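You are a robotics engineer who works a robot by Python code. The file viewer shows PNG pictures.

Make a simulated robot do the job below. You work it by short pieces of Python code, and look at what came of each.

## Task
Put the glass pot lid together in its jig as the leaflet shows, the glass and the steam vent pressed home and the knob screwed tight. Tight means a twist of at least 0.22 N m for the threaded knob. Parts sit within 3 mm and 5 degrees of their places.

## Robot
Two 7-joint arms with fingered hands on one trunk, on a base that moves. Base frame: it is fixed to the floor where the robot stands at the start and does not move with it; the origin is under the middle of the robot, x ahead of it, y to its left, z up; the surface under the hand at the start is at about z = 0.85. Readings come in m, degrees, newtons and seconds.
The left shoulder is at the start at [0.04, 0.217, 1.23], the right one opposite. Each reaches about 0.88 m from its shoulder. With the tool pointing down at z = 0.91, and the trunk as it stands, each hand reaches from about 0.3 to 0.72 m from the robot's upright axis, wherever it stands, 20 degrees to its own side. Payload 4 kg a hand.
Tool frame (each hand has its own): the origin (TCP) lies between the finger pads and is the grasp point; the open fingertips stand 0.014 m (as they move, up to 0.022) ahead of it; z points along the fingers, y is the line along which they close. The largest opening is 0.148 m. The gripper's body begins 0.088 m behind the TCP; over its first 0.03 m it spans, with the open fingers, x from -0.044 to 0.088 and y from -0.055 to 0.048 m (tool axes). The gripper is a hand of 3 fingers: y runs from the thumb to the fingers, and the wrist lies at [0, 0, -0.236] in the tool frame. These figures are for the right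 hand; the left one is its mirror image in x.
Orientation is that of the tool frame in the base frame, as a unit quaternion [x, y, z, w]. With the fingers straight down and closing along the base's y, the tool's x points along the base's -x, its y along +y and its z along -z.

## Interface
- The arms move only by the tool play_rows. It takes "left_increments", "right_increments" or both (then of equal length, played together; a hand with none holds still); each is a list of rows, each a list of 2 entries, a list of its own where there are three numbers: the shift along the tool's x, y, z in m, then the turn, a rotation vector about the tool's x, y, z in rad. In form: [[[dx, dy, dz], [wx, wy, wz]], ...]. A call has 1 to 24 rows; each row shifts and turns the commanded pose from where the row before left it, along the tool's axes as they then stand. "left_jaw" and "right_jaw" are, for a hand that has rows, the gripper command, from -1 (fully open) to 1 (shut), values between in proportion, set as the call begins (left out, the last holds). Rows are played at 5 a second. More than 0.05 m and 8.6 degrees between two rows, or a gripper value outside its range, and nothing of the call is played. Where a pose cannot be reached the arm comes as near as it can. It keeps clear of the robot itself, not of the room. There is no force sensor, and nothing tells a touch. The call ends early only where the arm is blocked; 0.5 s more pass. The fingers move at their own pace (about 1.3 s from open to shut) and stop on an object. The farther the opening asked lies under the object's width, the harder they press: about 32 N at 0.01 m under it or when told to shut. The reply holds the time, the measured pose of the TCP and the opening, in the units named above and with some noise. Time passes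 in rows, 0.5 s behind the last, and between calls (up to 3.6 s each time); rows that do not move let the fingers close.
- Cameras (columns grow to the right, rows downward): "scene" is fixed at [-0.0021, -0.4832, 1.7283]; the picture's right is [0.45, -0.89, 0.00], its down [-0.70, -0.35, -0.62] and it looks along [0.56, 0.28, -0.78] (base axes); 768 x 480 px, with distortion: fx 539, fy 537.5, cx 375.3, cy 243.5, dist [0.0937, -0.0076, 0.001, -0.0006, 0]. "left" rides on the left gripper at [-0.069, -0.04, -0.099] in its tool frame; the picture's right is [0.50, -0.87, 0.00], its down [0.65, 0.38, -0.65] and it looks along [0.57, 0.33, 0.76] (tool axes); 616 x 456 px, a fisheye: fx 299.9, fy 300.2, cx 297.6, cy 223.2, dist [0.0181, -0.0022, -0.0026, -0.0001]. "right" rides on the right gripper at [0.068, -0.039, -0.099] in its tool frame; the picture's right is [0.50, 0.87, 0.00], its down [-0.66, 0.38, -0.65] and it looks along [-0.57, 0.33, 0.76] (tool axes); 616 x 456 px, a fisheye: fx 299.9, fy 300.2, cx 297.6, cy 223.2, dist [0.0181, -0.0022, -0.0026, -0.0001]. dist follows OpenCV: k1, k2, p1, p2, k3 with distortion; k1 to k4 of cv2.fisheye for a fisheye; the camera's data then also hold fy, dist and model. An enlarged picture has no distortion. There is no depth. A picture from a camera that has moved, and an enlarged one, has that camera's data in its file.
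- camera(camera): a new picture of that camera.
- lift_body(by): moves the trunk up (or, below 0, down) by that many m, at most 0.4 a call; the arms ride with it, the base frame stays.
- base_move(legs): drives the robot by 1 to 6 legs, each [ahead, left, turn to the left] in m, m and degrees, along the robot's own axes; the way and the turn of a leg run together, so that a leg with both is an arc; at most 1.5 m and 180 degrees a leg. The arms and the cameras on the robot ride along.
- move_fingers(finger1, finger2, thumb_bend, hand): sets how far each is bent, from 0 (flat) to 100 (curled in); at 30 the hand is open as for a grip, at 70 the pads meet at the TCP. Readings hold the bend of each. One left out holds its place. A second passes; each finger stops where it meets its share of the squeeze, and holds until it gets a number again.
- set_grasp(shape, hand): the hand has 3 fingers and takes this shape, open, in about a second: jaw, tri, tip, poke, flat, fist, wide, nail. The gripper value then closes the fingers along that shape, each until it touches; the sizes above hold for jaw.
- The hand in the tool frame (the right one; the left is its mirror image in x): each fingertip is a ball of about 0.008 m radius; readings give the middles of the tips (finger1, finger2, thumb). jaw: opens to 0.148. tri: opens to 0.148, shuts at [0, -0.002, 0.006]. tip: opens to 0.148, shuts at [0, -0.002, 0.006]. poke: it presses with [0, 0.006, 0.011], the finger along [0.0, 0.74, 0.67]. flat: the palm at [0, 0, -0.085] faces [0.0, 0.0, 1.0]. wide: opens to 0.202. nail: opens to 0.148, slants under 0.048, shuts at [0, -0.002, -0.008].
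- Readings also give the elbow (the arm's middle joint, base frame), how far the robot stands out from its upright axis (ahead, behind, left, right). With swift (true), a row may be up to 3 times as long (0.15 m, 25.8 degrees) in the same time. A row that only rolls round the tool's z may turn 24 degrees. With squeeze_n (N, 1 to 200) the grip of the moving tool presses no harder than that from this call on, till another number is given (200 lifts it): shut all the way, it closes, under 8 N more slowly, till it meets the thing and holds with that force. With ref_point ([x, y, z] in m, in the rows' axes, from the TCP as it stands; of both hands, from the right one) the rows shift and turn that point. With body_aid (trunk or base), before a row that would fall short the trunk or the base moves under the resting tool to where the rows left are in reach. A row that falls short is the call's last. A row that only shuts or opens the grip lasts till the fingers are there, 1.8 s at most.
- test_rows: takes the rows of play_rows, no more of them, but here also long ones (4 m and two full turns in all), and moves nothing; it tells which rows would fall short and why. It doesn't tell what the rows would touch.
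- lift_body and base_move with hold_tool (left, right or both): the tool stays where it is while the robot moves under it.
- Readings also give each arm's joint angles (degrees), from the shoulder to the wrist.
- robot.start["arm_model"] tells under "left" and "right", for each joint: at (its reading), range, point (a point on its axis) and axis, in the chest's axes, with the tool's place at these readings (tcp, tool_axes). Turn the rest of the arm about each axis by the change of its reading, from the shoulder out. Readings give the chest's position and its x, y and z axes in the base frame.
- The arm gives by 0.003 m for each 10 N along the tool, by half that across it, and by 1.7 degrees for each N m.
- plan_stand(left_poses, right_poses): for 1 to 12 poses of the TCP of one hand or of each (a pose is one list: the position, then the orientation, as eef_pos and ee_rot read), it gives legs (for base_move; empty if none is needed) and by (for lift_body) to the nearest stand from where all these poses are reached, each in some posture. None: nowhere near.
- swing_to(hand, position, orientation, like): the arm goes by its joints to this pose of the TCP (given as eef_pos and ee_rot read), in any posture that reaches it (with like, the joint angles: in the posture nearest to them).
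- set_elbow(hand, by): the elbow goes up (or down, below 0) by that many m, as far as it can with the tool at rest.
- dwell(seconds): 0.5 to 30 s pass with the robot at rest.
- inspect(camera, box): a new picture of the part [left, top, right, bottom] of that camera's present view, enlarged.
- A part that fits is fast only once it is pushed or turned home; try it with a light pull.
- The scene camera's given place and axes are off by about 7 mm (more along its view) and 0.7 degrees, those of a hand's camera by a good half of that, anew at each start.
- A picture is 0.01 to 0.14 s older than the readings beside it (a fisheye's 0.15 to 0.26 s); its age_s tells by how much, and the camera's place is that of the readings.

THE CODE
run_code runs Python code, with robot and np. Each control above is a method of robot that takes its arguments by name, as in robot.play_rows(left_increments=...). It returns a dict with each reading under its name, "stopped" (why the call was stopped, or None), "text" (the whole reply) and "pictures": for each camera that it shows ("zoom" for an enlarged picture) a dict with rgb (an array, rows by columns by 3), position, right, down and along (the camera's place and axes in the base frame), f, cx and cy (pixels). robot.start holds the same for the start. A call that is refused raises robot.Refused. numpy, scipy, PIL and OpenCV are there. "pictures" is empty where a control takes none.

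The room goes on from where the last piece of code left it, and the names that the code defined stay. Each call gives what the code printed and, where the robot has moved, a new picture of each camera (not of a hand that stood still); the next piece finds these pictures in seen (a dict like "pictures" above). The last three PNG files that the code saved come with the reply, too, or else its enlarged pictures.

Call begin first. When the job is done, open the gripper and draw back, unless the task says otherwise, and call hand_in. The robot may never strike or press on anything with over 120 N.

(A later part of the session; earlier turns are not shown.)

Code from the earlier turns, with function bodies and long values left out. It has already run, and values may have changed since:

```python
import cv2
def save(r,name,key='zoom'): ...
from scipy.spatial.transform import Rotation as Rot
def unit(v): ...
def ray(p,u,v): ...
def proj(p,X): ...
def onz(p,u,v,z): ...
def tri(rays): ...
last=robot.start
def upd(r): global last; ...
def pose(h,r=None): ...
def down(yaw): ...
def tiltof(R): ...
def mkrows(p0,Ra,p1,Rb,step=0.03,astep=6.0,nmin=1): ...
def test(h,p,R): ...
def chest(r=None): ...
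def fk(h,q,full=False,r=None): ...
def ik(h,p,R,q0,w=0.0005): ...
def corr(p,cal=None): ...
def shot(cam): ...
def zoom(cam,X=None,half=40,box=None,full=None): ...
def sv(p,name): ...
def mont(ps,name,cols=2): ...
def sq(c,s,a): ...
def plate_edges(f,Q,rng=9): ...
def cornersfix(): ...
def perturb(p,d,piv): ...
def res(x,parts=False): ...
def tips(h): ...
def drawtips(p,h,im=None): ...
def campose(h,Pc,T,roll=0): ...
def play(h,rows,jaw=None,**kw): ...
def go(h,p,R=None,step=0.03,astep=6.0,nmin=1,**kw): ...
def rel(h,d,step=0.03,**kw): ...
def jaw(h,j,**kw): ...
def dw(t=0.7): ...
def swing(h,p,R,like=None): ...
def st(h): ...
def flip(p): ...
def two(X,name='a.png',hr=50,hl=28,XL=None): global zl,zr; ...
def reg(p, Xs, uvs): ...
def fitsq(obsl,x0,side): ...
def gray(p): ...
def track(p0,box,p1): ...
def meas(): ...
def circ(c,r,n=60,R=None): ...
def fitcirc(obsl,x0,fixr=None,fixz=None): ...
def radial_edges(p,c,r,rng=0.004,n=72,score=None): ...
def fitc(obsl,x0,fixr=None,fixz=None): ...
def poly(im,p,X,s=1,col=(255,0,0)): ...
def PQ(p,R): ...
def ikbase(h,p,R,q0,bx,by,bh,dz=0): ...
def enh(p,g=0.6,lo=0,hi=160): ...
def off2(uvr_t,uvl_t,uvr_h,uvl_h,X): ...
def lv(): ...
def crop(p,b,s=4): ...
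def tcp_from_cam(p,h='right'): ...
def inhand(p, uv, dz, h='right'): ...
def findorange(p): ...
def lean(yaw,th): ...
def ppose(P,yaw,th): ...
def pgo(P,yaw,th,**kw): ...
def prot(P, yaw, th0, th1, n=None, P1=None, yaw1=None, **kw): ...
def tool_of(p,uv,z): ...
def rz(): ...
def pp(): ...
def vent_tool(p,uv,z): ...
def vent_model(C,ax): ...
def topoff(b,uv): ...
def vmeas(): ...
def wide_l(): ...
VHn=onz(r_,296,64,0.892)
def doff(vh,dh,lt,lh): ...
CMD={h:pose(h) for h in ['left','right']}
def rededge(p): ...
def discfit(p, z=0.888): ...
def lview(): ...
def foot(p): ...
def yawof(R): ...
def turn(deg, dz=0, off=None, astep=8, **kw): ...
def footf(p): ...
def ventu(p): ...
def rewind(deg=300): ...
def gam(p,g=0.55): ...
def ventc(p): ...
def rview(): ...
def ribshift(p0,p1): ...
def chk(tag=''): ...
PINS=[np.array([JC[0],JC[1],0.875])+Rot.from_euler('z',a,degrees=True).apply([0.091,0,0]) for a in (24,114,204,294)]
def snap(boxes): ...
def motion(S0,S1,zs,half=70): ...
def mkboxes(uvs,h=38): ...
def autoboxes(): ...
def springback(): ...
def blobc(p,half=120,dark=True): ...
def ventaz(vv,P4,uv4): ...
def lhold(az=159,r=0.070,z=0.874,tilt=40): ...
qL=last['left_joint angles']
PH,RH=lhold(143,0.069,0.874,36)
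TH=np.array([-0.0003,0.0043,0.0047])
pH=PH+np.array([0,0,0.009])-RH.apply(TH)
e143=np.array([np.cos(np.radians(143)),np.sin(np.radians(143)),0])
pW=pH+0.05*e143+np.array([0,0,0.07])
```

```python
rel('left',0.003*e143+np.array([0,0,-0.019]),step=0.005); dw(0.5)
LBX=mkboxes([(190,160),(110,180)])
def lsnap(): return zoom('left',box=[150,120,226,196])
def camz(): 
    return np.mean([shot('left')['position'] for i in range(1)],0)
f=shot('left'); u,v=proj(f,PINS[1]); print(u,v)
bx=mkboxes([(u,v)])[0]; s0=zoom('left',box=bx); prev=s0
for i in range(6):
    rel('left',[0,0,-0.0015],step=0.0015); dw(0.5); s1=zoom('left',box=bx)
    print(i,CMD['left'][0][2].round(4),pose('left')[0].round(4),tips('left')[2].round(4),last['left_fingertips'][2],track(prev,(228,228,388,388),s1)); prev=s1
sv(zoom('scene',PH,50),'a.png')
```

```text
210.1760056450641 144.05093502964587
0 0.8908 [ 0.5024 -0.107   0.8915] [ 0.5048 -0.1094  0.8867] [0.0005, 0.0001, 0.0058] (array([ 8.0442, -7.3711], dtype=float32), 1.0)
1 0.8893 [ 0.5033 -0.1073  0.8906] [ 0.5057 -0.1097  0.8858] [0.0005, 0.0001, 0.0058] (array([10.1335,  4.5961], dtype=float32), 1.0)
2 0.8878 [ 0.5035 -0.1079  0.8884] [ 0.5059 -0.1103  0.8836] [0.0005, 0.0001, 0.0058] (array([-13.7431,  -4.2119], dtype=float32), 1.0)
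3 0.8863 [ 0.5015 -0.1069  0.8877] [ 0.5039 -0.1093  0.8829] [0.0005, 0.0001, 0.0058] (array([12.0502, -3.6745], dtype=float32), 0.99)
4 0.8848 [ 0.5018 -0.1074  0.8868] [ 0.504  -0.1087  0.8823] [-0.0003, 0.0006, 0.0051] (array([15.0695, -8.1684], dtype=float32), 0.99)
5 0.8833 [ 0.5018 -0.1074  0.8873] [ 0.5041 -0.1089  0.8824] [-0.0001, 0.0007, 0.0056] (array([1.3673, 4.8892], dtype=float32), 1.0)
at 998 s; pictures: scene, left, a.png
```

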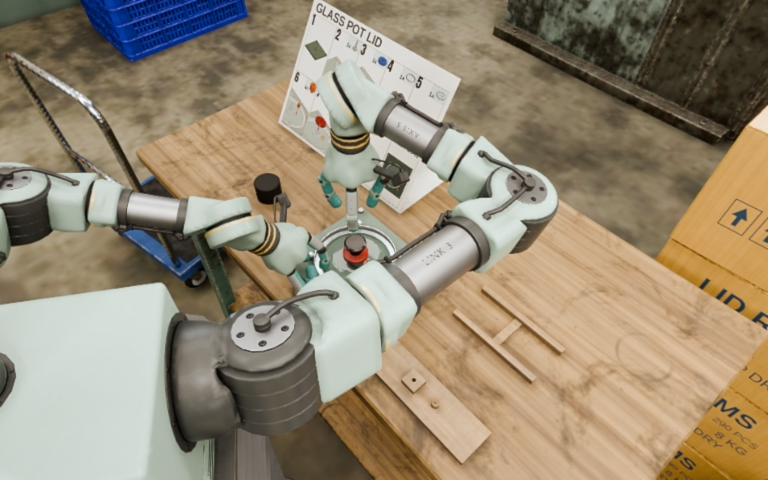

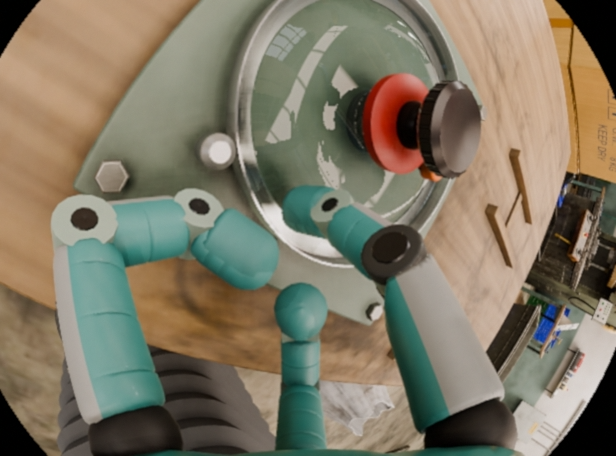

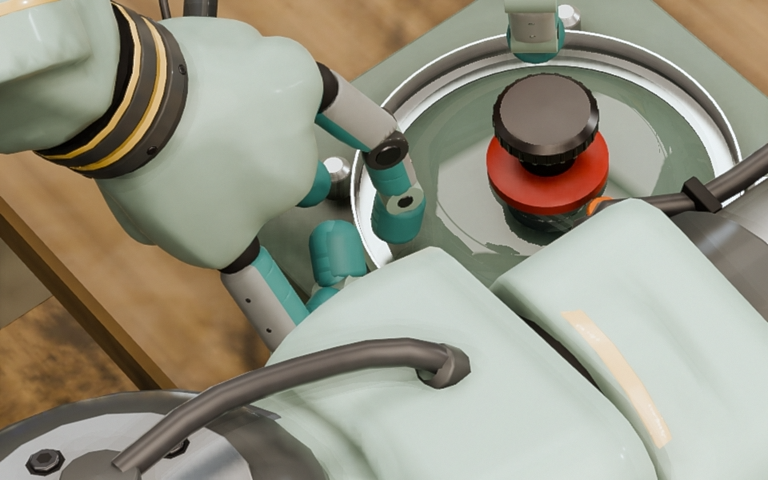

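```python
print(test('right',[0.5578,-0.1512,0.917],70))
go('right',[0.5578,-0.1512,CMD['right'][0][2]],70,astep=6)
go('right',[0.5578,-0.1512,0.935],70,step=0.012); st('right')
go('right',[0.5578,-0.1512,0.9165],70,step=0.005); dw(0.5); st('right'); st('left')
def pinc(p):
    im=p['rgb'].astype(float); g=cv2.GaussianBlur(im,(0,0),1.2)
    m=((g[...,0]>=g[...,1]-1)&(g.min(2)>140)).astype(np.uint8); m=cv2.morphologyEx(m,cv2.MORPH_OPEN,cv2.getStructuringElement(cv2.MORPH_ELLIPSE,(41,41)))
    n,lab,stt,cen=cv2.connectedComponentsWithStats(m); k=1+np.argmin([np.hypot(*(c-308)) for c in cen[1:]]); return cen[k]
PINW=[np.array([0.5589,-0.1504,0.876])+Rot.from_euler('z',a+0.16,degrees=True).apply([0.0915,0,0]) for a in (24,114,204,294)]
def vaz(show=False):
    f=shot('right'); vv=zoom('right',VHn,38,full=f); pa=zoom('right',PINW[2],38,full=f)
    c=pinc(pa); d=onz(pa,*c,0.876)-PINW[2]; V=onz(vv,*blobc(vv),0.892)-d-np.array([0.5589,-0.1504,0])
    if show:
        im=pa['rgb'].copy(); cv2.circle(im,tuple(int(x) for x in c),3,(255,0,0),-1); mont([vv,im],'b.png')
    return round(np.degrees(np.arctan2(V[1],V[0]))%360-249.16,2),round(np.hypot(V[0],V[1]),4)
print(vaz(True))
sv(zoom('scene',PH+np.array([0.03,-0.02,0.05]),70),'a.png'); shot('left');
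```

```text
every row is in reach
right fingertips at the last pose, as now bent (base frame): [[0.531, -0.174, 0.911], [0.551, -0.119, 0.911], [0.589, -0.163, 0.911]]
right [ 0.5568 -0.1526  0.9361] err mm [-1.  -1.4  1.1] rot err [0.03 0.16 0.62] yaw 70.6 open 0.054 bend [56.0, 56.0, 55.0] J [65.9, 63.2, -69.2, 111.5, -137.6, 113.6, 65.7]
right [ 0.5576 -0.1524  0.9193] err mm [-0.2 -1.2  2.8] rot err [0.19 0.13 0.62] yaw 70.6 open 0.054 bend [56.0, 56.0, 55.0] J [63.4, 62.7, -69.3, 110.6, -138.3, 110.9, 66.6]
left [ 0.5016 -0.1068  0.8863] err mm [0.  1.3 3. ] rot err [ 0.24 -0.11  0.16] yaw 47.1 open 0.0003 bend [78.0, 78.0, 89.0] J [79.0, -10.5, -107.0, 85.0, -134.1, 49.9, 22.3]
(np.float64(-3.79), np.float64(0.0368))
at 1003 s; pictures: scene, right, b.png, a.png
```

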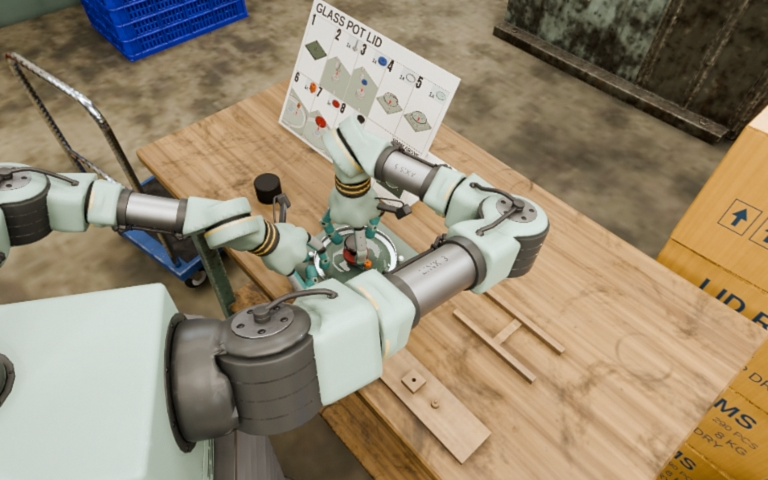

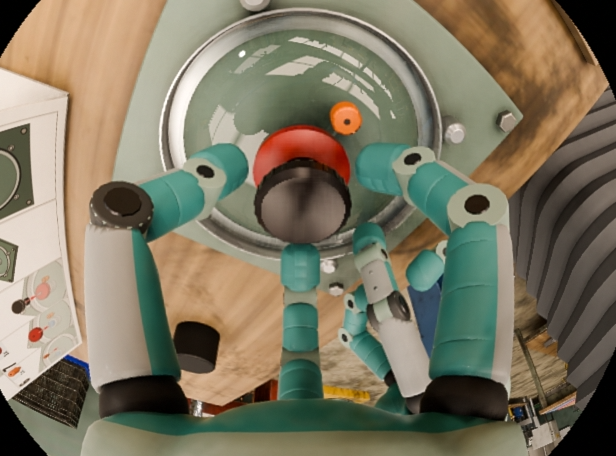

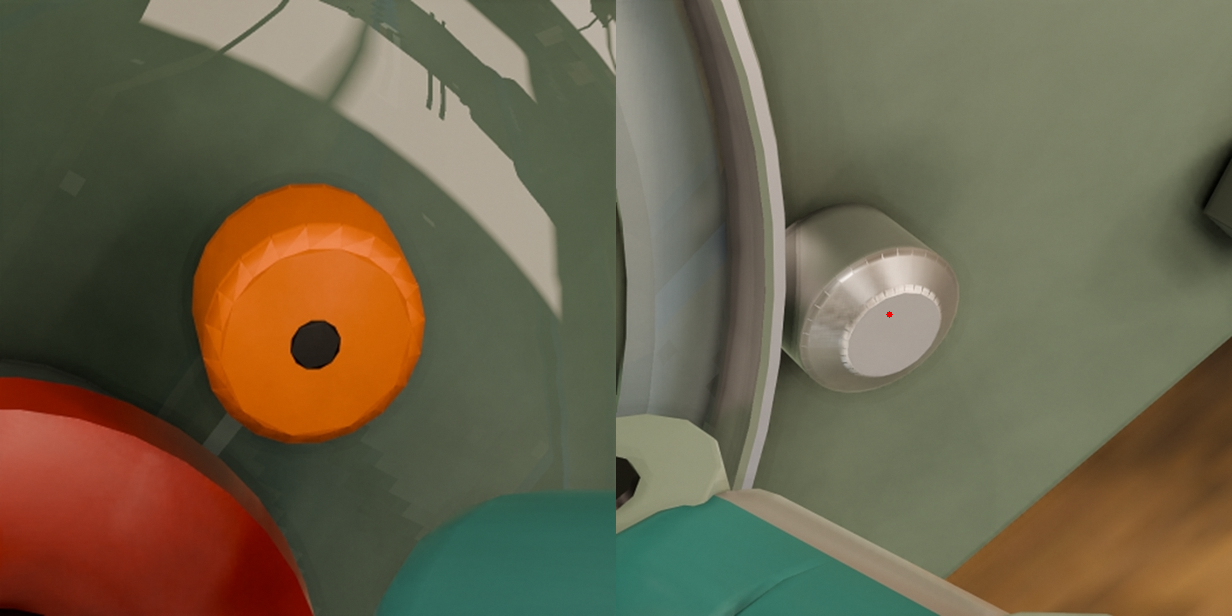

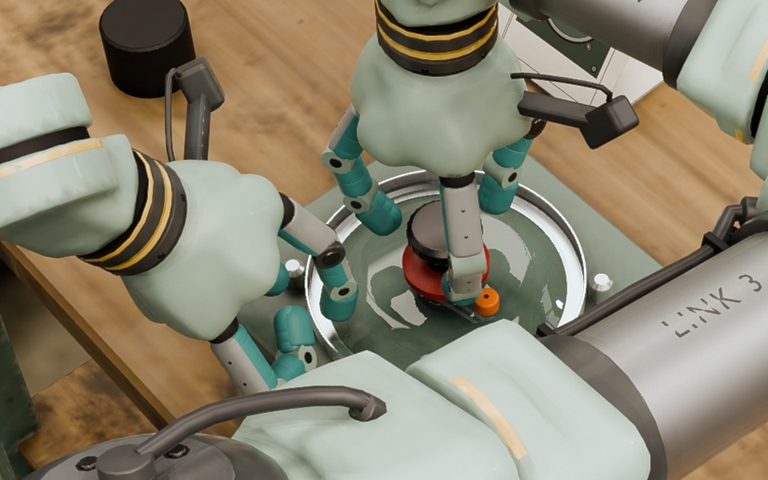

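```python
def pinc(p):
    g=cv2.GaussianBlur(p['rgb'].astype(np.float32),(0,0),1.0); y=g.mean(2)
    gr=np.hypot(cv2.Sobel(y,cv2.CV_32F,1,0),cv2.Sobel(y,cv2.CV_32F,0,1))/8
    m=((g[...,0]>=g[...,1]-1)&(g[...,2]>0.88*g[...,1])&(y>110)&(gr<1.2)).astype(np.uint8); m=cv2.morphologyEx(m,cv2.MORPH_OPEN,cv2.getStructuringElement(cv2.MORPH_ELLIPSE,(45,45)))
    n,lab,stt,cen=cv2.connectedComponentsWithStats(m); k=1+np.argmin([np.hypot(*(c-308)) for c in cen[1:]]); return cen[k]
print(vaz(True))
tang=np.array([-np.sin(np.radians(143)),np.cos(np.radians(143)),0])
for i in range(2):
    rel('left',0.0015*tang,step=0.0008); dw(0.5); print(vaz(),tips('left')[2].round(4))
```

```text
(np.float64(-0.72), np.float64(0.0378))
(np.float64(-0.76), np.float64(0.0378)) [ 0.5037 -0.1089  0.8811]
(np.float64(-0.74), np.float64(0.0378)) [ 0.5024 -0.1105  0.8825]
at 1005 s; pictures: scene, b.png
```

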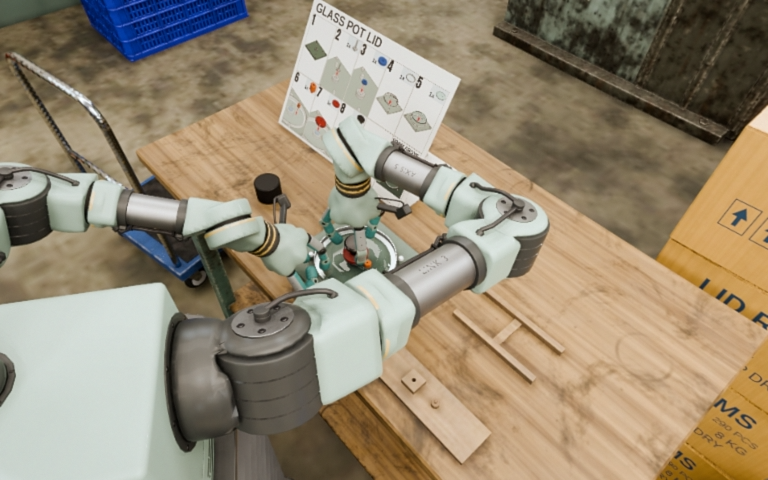

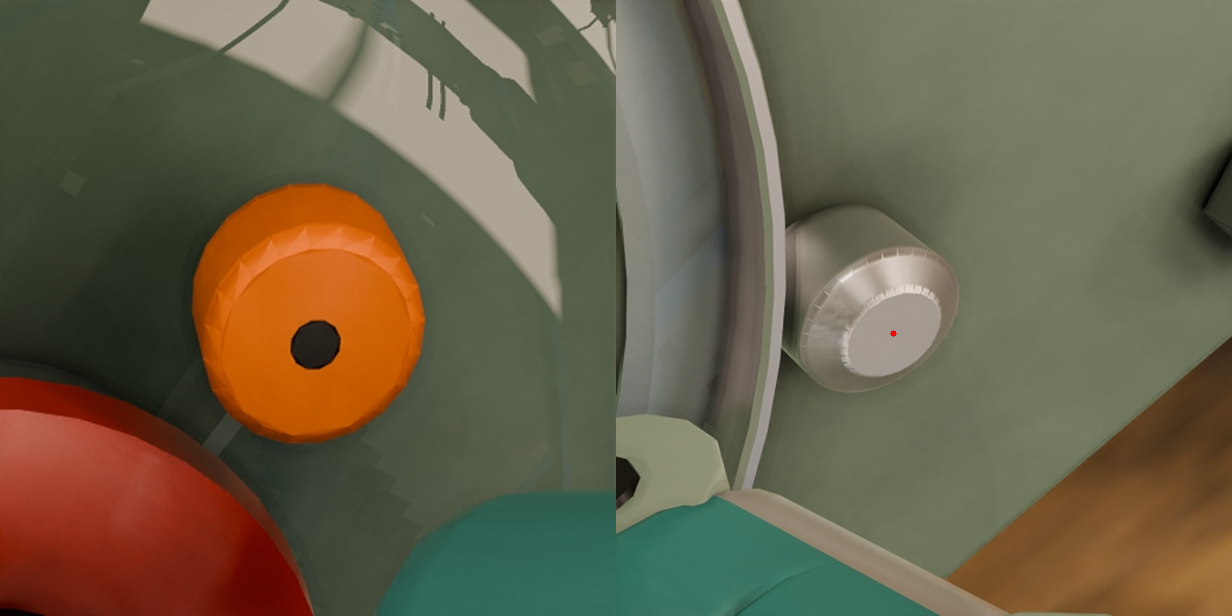

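```python
def rep(tag):
    dw(0.5); P,R=pose('right'); e=np.degrees((R*CMD['right'][1].inv()).as_rotvec())
    try: va=vaz()
    except Exception as ex: va=(np.nan,np.nan)
    print(tag,'vent',[float(x) for x in va],'rz',e[2].round(2),'P',P.round(4),'open',last['right_opening'],'Ltip',tips('left')[2].round(4),end=' '); return va
jaw('right',1,squeeze_n=30); dw(0.5); rep('grip'); print()
rel('right',[0,0,-0.0025],step=0.001); v0=rep('press'); rprev=r0=rview(); tot=0; print()
ims=[gam(r0,0.5)]
for i in range(7):
    turn(-5,-0.00002,astep=2.5); tot+=5; v=rep(tot); r=rview(); s=ribshift(rprev,r); print('    rib',s); rprev=r; ims.append(gam(r,0.5))
    if v[0]<-2.5 or (i>1 and abs(s[0])>20): break
mont([i[60:330] for i in ims],'a.png',2); shot('left');
```

```text
grip vent [-1.3, 0.038] rz 0.46 P [ 0.5573 -0.1533  0.917 ] open 0.0387 Ltip [ 0.5025 -0.1109  0.8827] 
press vent [-1.11, 0.038] rz 0.46 P [ 0.5574 -0.1532  0.9166] open 0.0387 Ltip [ 0.5024 -0.1109  0.8822] 
5 vent [-0.87, 0.0378] rz 1.33 P [ 0.5577 -0.1529  0.9165] open 0.0387 Ltip [ 0.5024 -0.1109  0.8827]     rib (-19, -8, 0.53)
10 vent [-1.5, 0.0378] rz 2.01 P [ 0.5594 -0.1511  0.9182] open 0.0385 Ltip [ 0.5025 -0.1109  0.8822]     rib (-18, -3, 0.61)
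15 vent [-2.03, 0.0379] rz 2.13 P [ 0.5593 -0.1515  0.9182] open 0.0388 Ltip [ 0.5024 -0.111   0.8825]     rib (0, 2, 0.93)
20 vent [-2.33, 0.0379] rz 1.95 P [ 0.5587 -0.152   0.9179] open 0.0388 Ltip [ 0.5027 -0.1103  0.8804]     rib (6, 6, 0.85)
25 vent [-2.54, 0.038] rz 2.03 P [ 0.5583 -0.1523  0.9178] open 0.039 Ltip [ 0.5026 -0.1108  0.8805]     rib (2, 3, 0.85)
at 1017 s; pictures: scene, right, a.png
```

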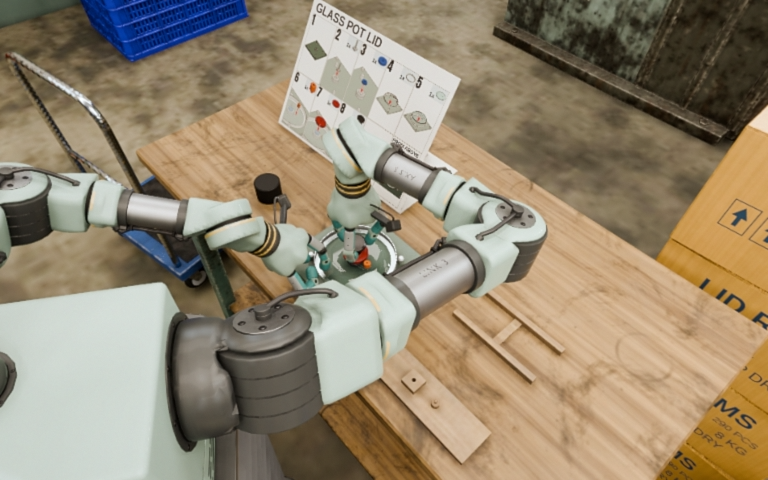

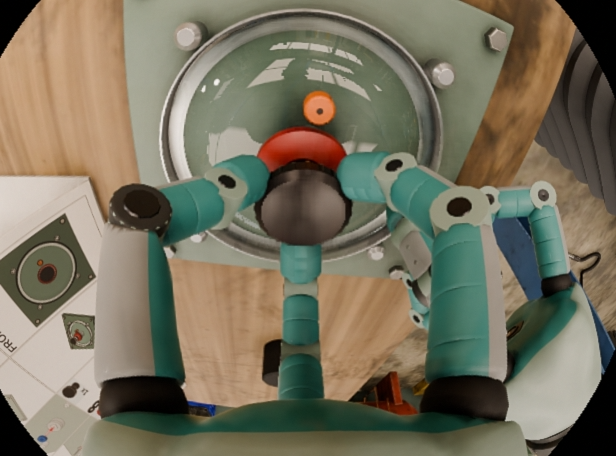

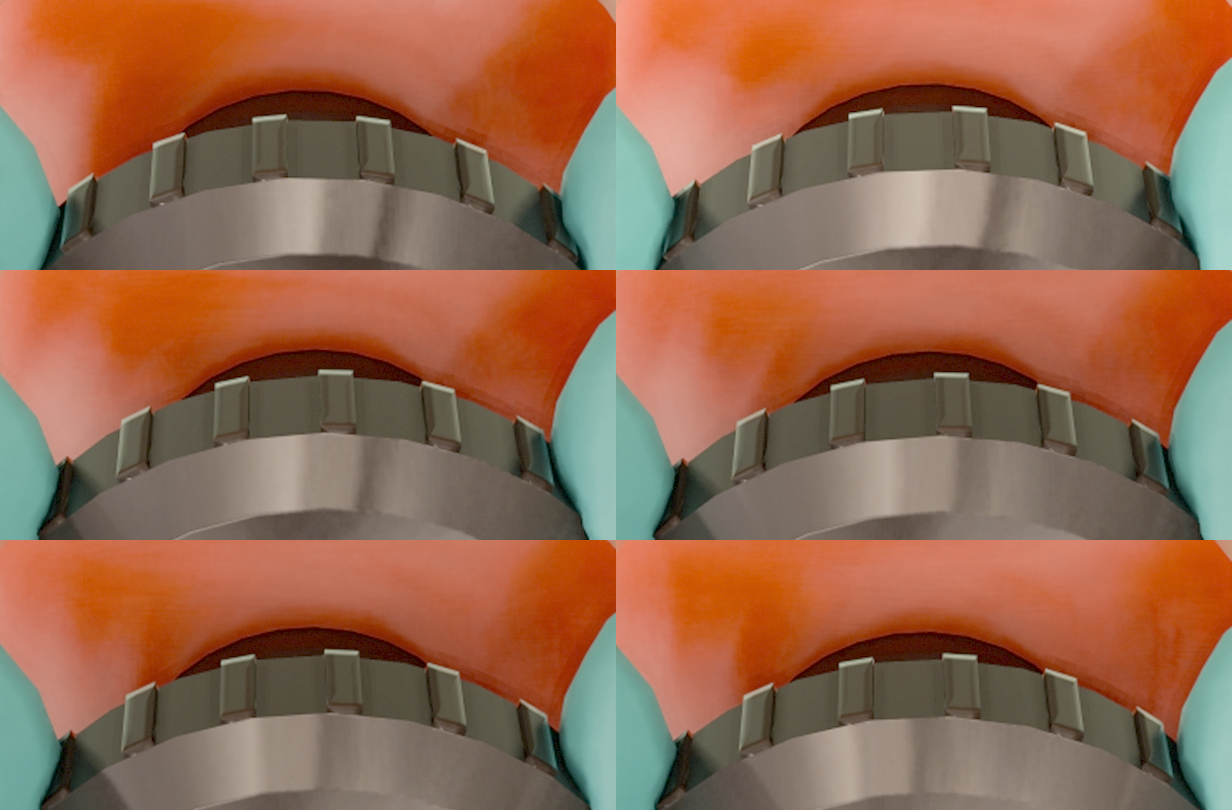

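```python
BX=mkboxes([(190,38),(441,75),(496,40),(377,252),(79,331)]); ZS=[0.876,0.876,0.866,0.876,0.92]
S0=snap(BX); ra=rview()
jaw('right',0.28); dw(0.5); S1=snap(BX); rb=rview()
x,sc=motion(S0,S1,ZS,half=55); print(sc,'torque',round(np.degrees(x[2])/-1.7,3)); print(ribshift(ra,rb)); rep('open'); print(last['right_joint angles'])
mont([gam(ra,0.5),gam(rb,0.5)],'a.png')
```

```text
hand rot deg [-0.07   0.013 -0.983] shift mm [-0.81  0.15 -0.46] res 0.28
[([-21.700000762939453, 15.600000381469727], 0.97), ([-13.800000190734863, -14.800000190734863], 0.99), ([-7.0, -19.100000381469727], 0.99), ([7.599999904632568, -2.299999952316284], 0.99), ([18.0, 10.899999618530273], 0.99)] torque 0.579
(-27, 6, 0.8)
open vent [-2.75, 0.038] rz 1.01 P [ 0.5587 -0.1515  0.9173] open 0.0528 Ltip [ 0.5024 -0.1109  0.8807] [60.1, 62.0, -65.1, 110.8, -141.1, 114.0, 89.5]
at 1020 s; pictures: scene, right, a.png
```

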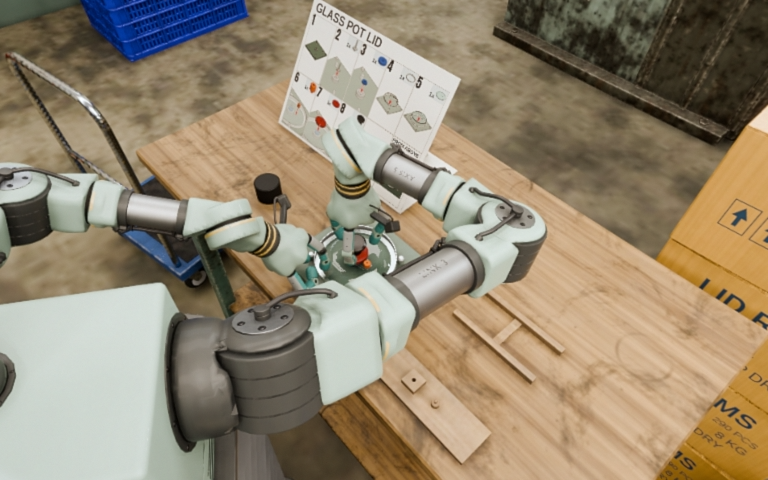

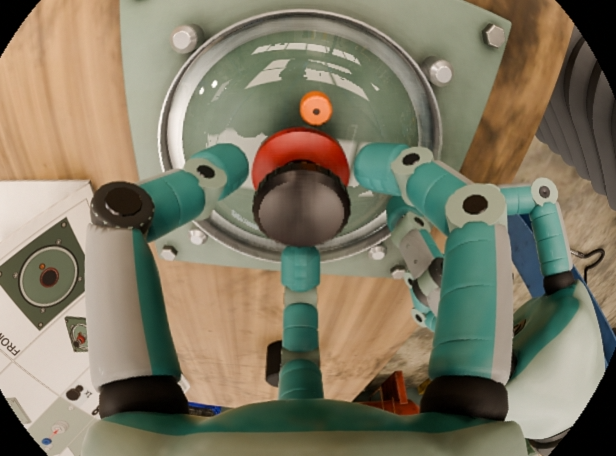

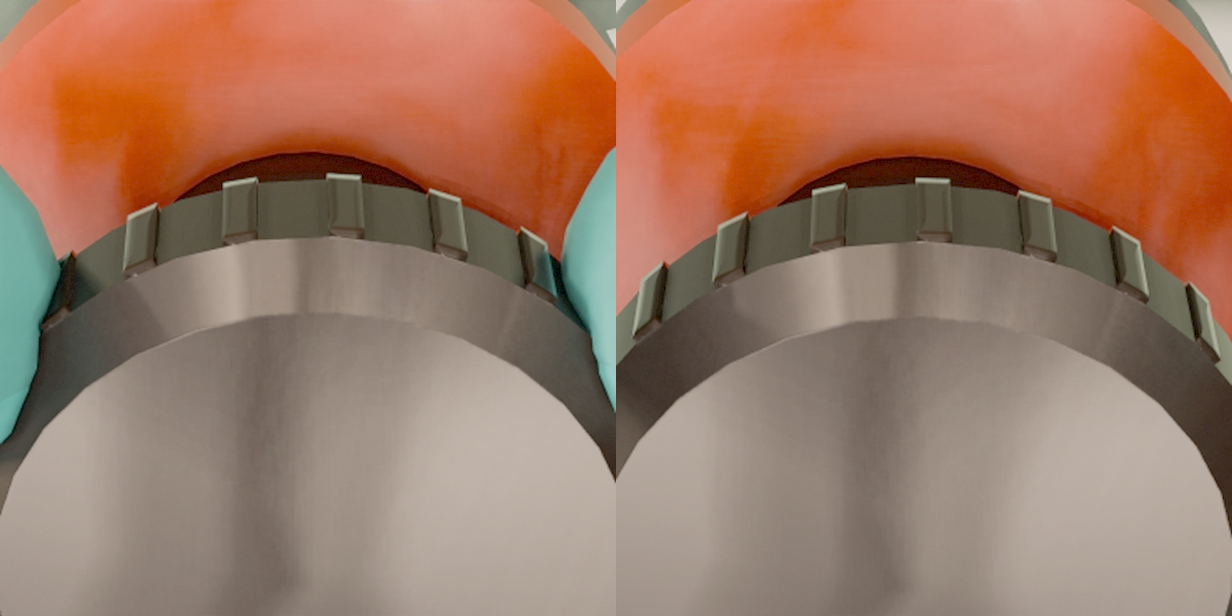

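```python
rel('right',[0,0,0.0005],step=0.002); turn(27,astep=7)
rel('left',0.0015*tang,step=0.0008)
jaw('right',1,squeeze_n=30); dw(0.5); rep('grip'); print()
rel('right',[0,0,-0.002],step=0.001); v0=rep('press'); rprev=r0=rview(); tot=0; print()
ims=[gam(r0,0.5)]
for i in range(7):
    turn(-5,-0.00002,astep=2.5); tot+=5; v=rep(tot); r=rview(); s=ribshift(rprev,r); print('    rib',s); rprev=r; ims.append(gam(r,0.5))
    if v[0]<-3.3 or (i>1 and abs(s[0])>20): break
mont([i[60:330] for i in ims],'a.png',2); shot('left');
```

```text
grip vent [-2.16, 0.0377] rz 0.59 P [ 0.5596 -0.1521  0.9156] open 0.0373 Ltip [ 0.5019 -0.1115  0.882 ] 
press vent [-1.41, 0.0376] rz 0.59 P [ 0.5596 -0.1521  0.9154] open 0.0373 Ltip [ 0.5018 -0.111   0.8798] 
5 vent [-1.65, 0.0375] rz 1.24 P [ 0.56   -0.1514  0.916 ] open 0.0373 Ltip [ 0.5025 -0.1115  0.8808]     rib (-25, -13, 0.54)
10 vent [-2.64, 0.0378] rz 2.01 P [ 0.5606 -0.1513  0.9159] open 0.0374 Ltip [ 0.5028 -0.1115  0.8809]     rib (-15, -5, 0.56)
15 vent [-3.38, 0.0379] rz 2.23 P [ 0.5601 -0.1517  0.916 ] open 0.0375 Ltip [ 0.5022 -0.1114  0.8806]     rib (-1, 4, 0.86)
at 1031 s; pictures: scene, right, a.png
```

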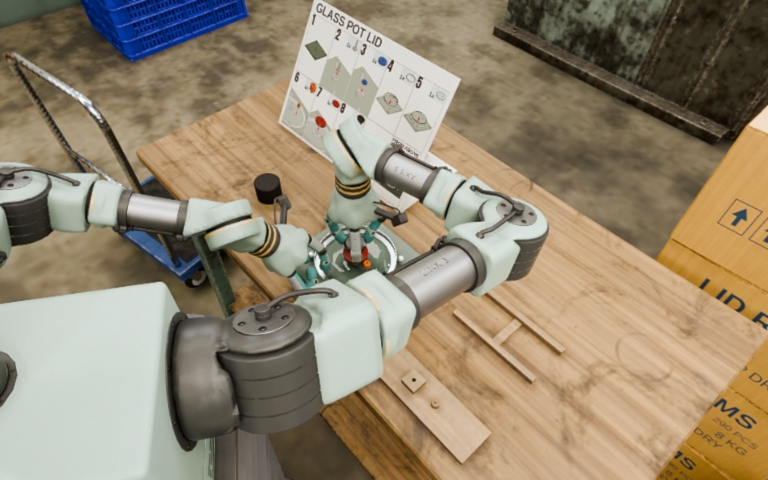

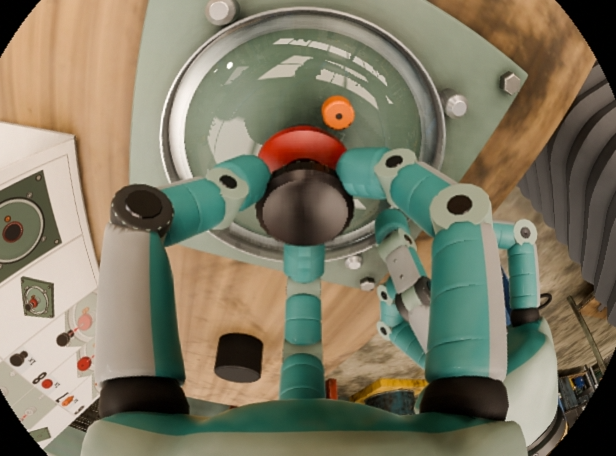

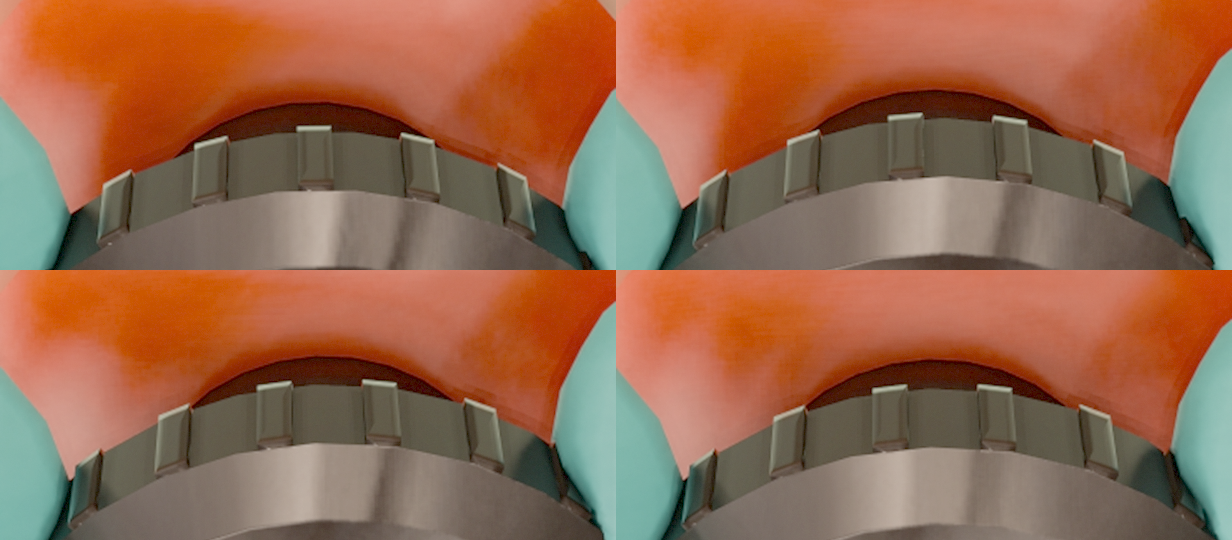

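```python
BX=mkboxes([(220,38),(455,105),(510,83),(353,263),(239,358)]); ZS=[0.876,0.876,0.866,0.876,0.885]
S0=snap(BX); ra=rview()
jaw('right',0.28); dw(0.5); S1=snap(BX); rb=rview()
x,sc=motion(S0,S1,ZS,half=55); print(sc,'torque',round(np.degrees(x[2])/-1.7,3)); print(ribshift(ra,rb)); rep('open'); print()
rel('right',[0,0,0.045],step=0.008); turn(-15,astep=6); dw(0.5); st('right')
def vaz4(show=True):
    f=shot('right'); vv=zoom('right',VHn,38,full=f); P=[];ims=[vv]
    for k in range(4):
        p=zoom('right',PINW[k],38,full=f)
        try:
            c=pinc(p); X=onz(p,*c,0.876)
        except Exception: c=(0,0); X=None
        im=p['rgb'].copy(); cv2.circle(im,tuple(int(x) for x in c),3,(255,0,0),-1); ims.append(im); P.append(X)
        print(k,None if X is None else ((X-PINW[k])*1000).round(1))
    V=onz(vv,*blobc(vv),0.892)
    C=(P[2]+P[3])/2; ax=(P[3]-P[2])[:2]; ax/=np.linalg.norm(ax)
    print('vent sideways mm (+ = CCW)',round(float((V-C)[:2]@ax*1000),2))
    if show: mont(ims,'a.png',3)
    return vv,P,V
vv,P4,V=vaz4()
```

```text
hand rot deg [-0.045  0.043 -1.164] shift mm [-1.22 -0.48 -0.74] res 0.32
[([-31.5, 21.399999618530273], 0.96), ([-14.600000381469727, -11.600000381469727], 0.99), ([-6.0, -17.700000762939453], 0.96), ([5.900000095367432, 4.199999809265137], 0.99), ([22.899999618530273, 10.899999618530273], 0.99)] torque 0.685
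(-35, 17, 0.77)
open vent [-2.89, 0.0381] rz 1.0 P [ 0.5588 -0.1527  0.915 ] open 0.0547 Ltip [ 0.502  -0.1116  0.8805] 
right [ 0.5589 -0.1536  0.9608] err mm [ 1.1 -2.4  3.5] rot err [-0.11 -0.04  0.67] yaw 42.7 open 0.0547 bend [56.0, 56.0, 55.0] J [65.7, 62.6, -64.5, 112.3, -140.4, 120.7, 90.1]
0 [-2.3 -1.1  0. ]
1 [-0.4 -1.9  0. ]
2 [-0.  -1.2  0. ]
3 [-0.8 -0.7  0. ]
vent sideways mm (+ = CCW) -2.23
at 1037 s; pictures: scene, right, a.png
```

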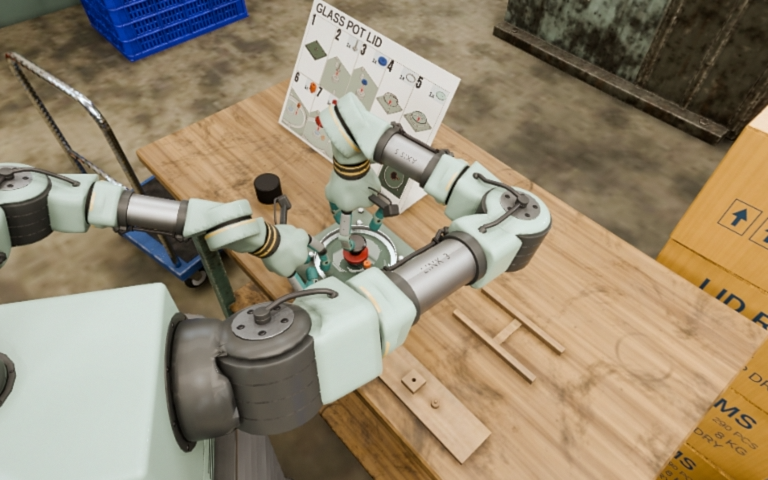

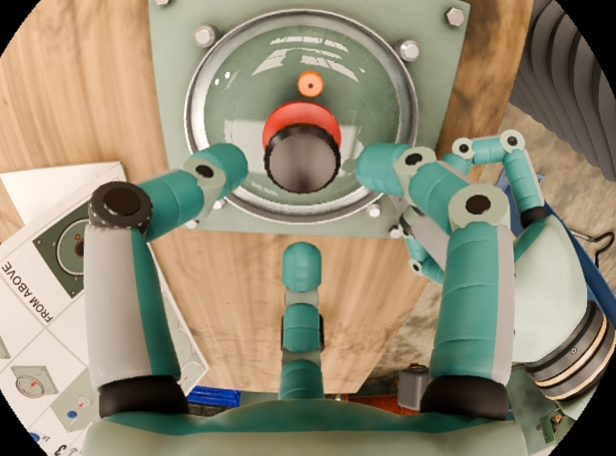

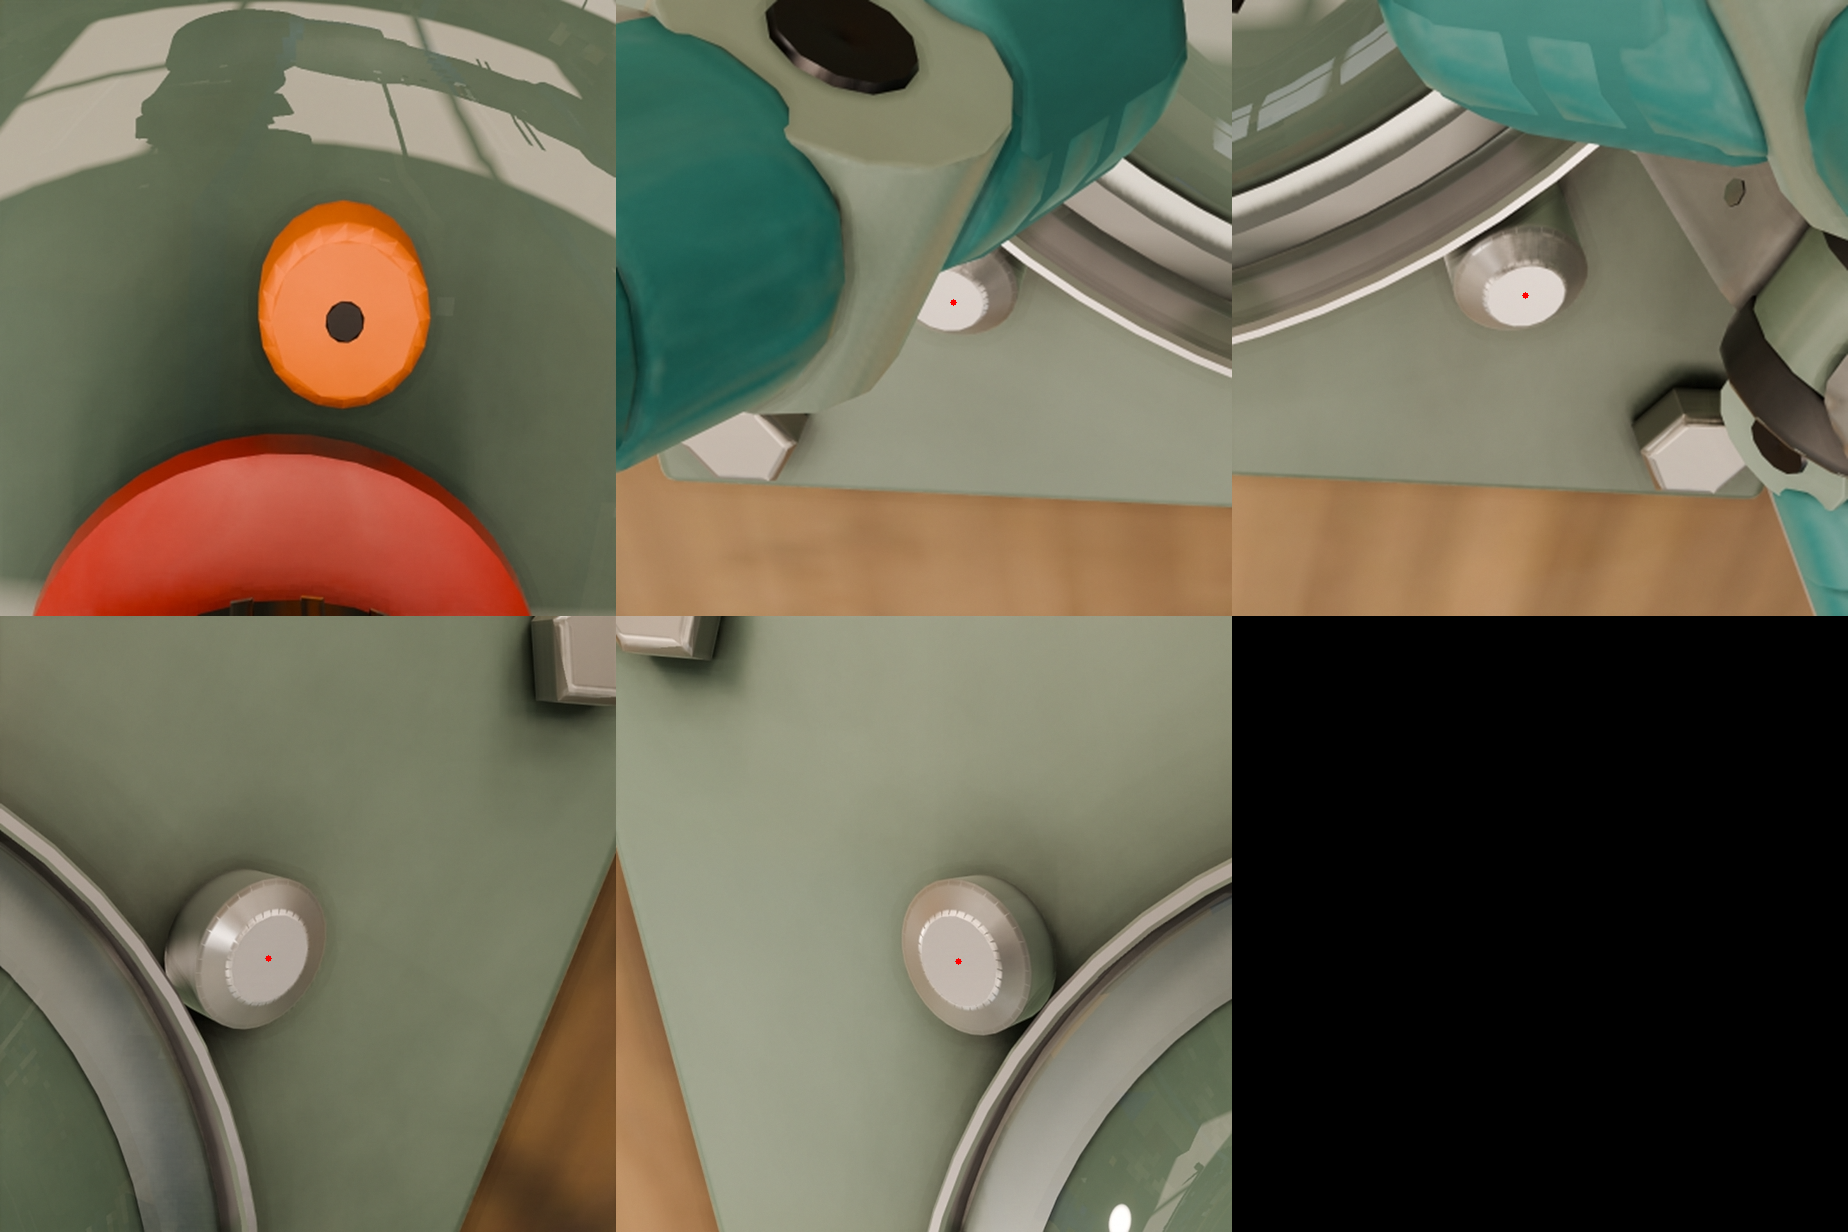

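```python
f=shot('right'); u,v=proj(f,V); VBX=mkboxes([(u,v)])[0]; RBX=mkboxes([(300,160)])[0]
va0=zoom('right',box=VBX); kb0=zoom('right',box=RBX)
def vmove():
    p=zoom('right',box=VBX); c0=blobc(va0); c1=blobc(p); d=onz(va0,*c1,0.892)-onz(va0,*c0,0.892)
    t=np.array([np.cos(np.radians(339)),np.sin(np.radians(339)),0]); rr=np.array([np.cos(np.radians(249)),np.sin(np.radians(249)),0])
    k=zoom('right',box=RBX); a=track(kb0,(60,230,130,390),k)[0]; b=track(kb0,(490,230,560,390),k)[0]
    return round(float(d@t*1000),2),round(float(d@rr*1000),2),a.round(1),b.round(1)
for i in range(4):
    rel('left',0.001*tang,step=0.001); dw(0.5); m=vmove(); print(m,tips('left')[2].round(4))
    if m[0]>1.8: break
mont([kb0,zoom('right',box=RBX)],'a.png')
```

```text
(-0.04, 0.06, array([ 0. , -0.9], dtype=float32), array([-1., -3.], dtype=float32)) [ 0.502  -0.1115  0.8802]
(0.11, 0.11, array([-2. , -2.5], dtype=float32), array([-1.2, -0.8], dtype=float32)) [ 0.5    -0.1142  0.8797]
(0.04, 0.16, array([-1.1, -2.5], dtype=float32), array([-0.9, -3.1], dtype=float32)) [ 0.4997 -0.1144  0.8797]
(0.06, 0.1, array([-1.2, -2.2], dtype=float32), array([-1.1, -1.9], dtype=float32)) [ 0.4997 -0.1135  0.8801]
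at 1042 s; pictures: scene, left, a.png
```

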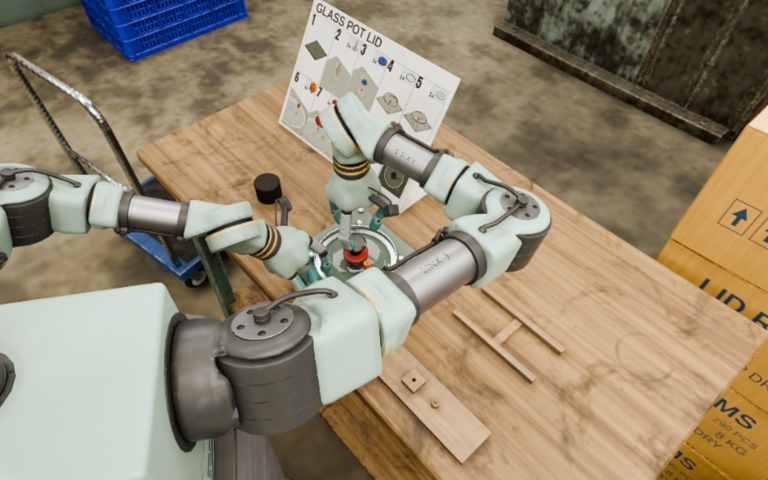

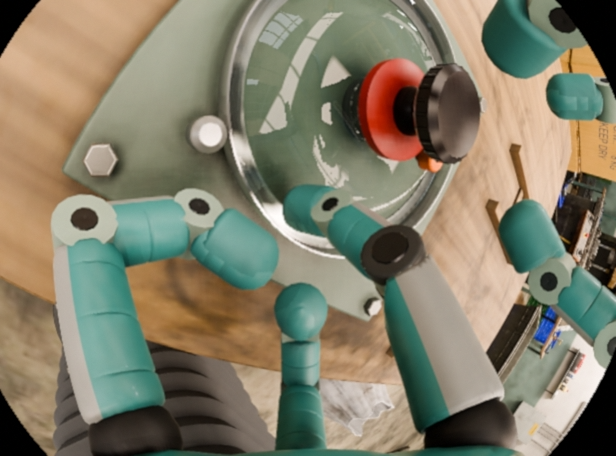

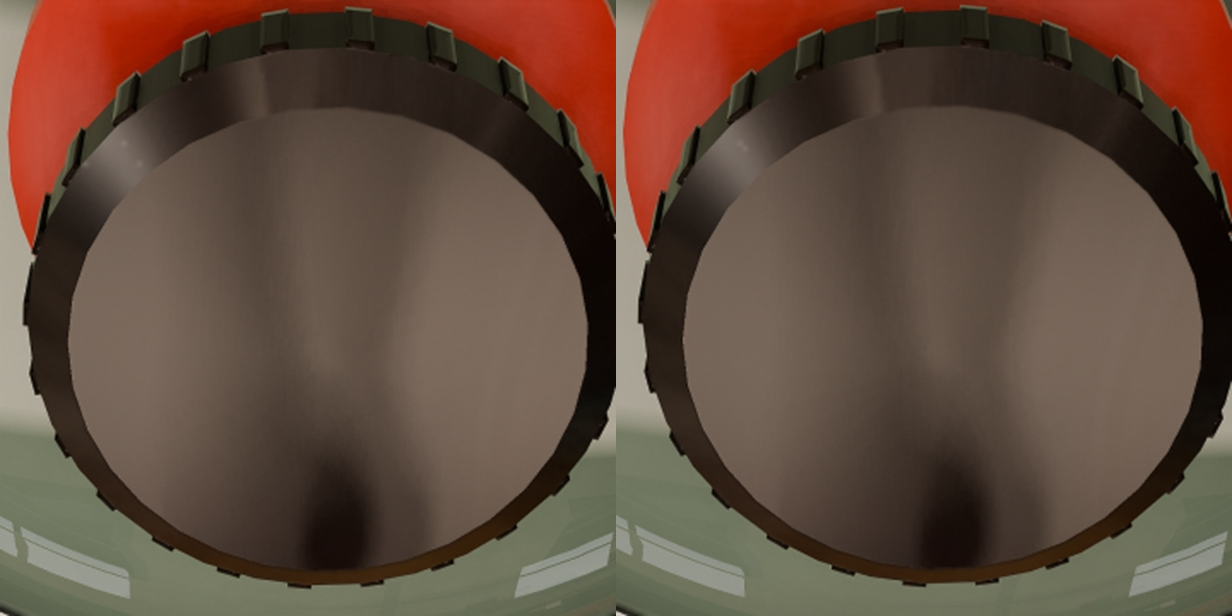

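```python
go('left',pose('left')[0]+np.array([0,0,0.0]),None,step=0.001) if False else None
rel('left',-0.004*tang+np.array([0,0,0.002]),step=0.001); dw(0.5); print(vmove())
rel('left',[0,0,0.012],step=0.002); dw(0.5); print(vmove())
rel('left',0.03*e143+np.array([0,0,0.025]),step=0.01)
rel('left',0.05*e143+np.array([0,0,0.03]),step=0.015); dw(0.5); print(vmove())
vv,P4,V=vaz4(False)
```

```text
(-0.13, -0.05, array([ 1.7, -0.1], dtype=float32), array([-0.1, -1.8], dtype=float32))
(-0.27, -0.04, array([3.3, 1.9], dtype=float32), array([ 2. , -2.1], dtype=float32))
(-0.46, -0.16, array([5.9, 3.4], dtype=float32), array([ 3. , -2.1], dtype=float32))
0 [-2.2 -1.2  0. ]
1 [-0.5 -1.8  0. ]
2 [-0.2 -1.   0. ]
3 [-0.9 -0.8  0. ]
vent sideways mm (+ = CCW) -2.28
at 1049 s; pictures: scene, left, 2482_zoom.png, 2483_zoom.png, 2484_zoom.png
```

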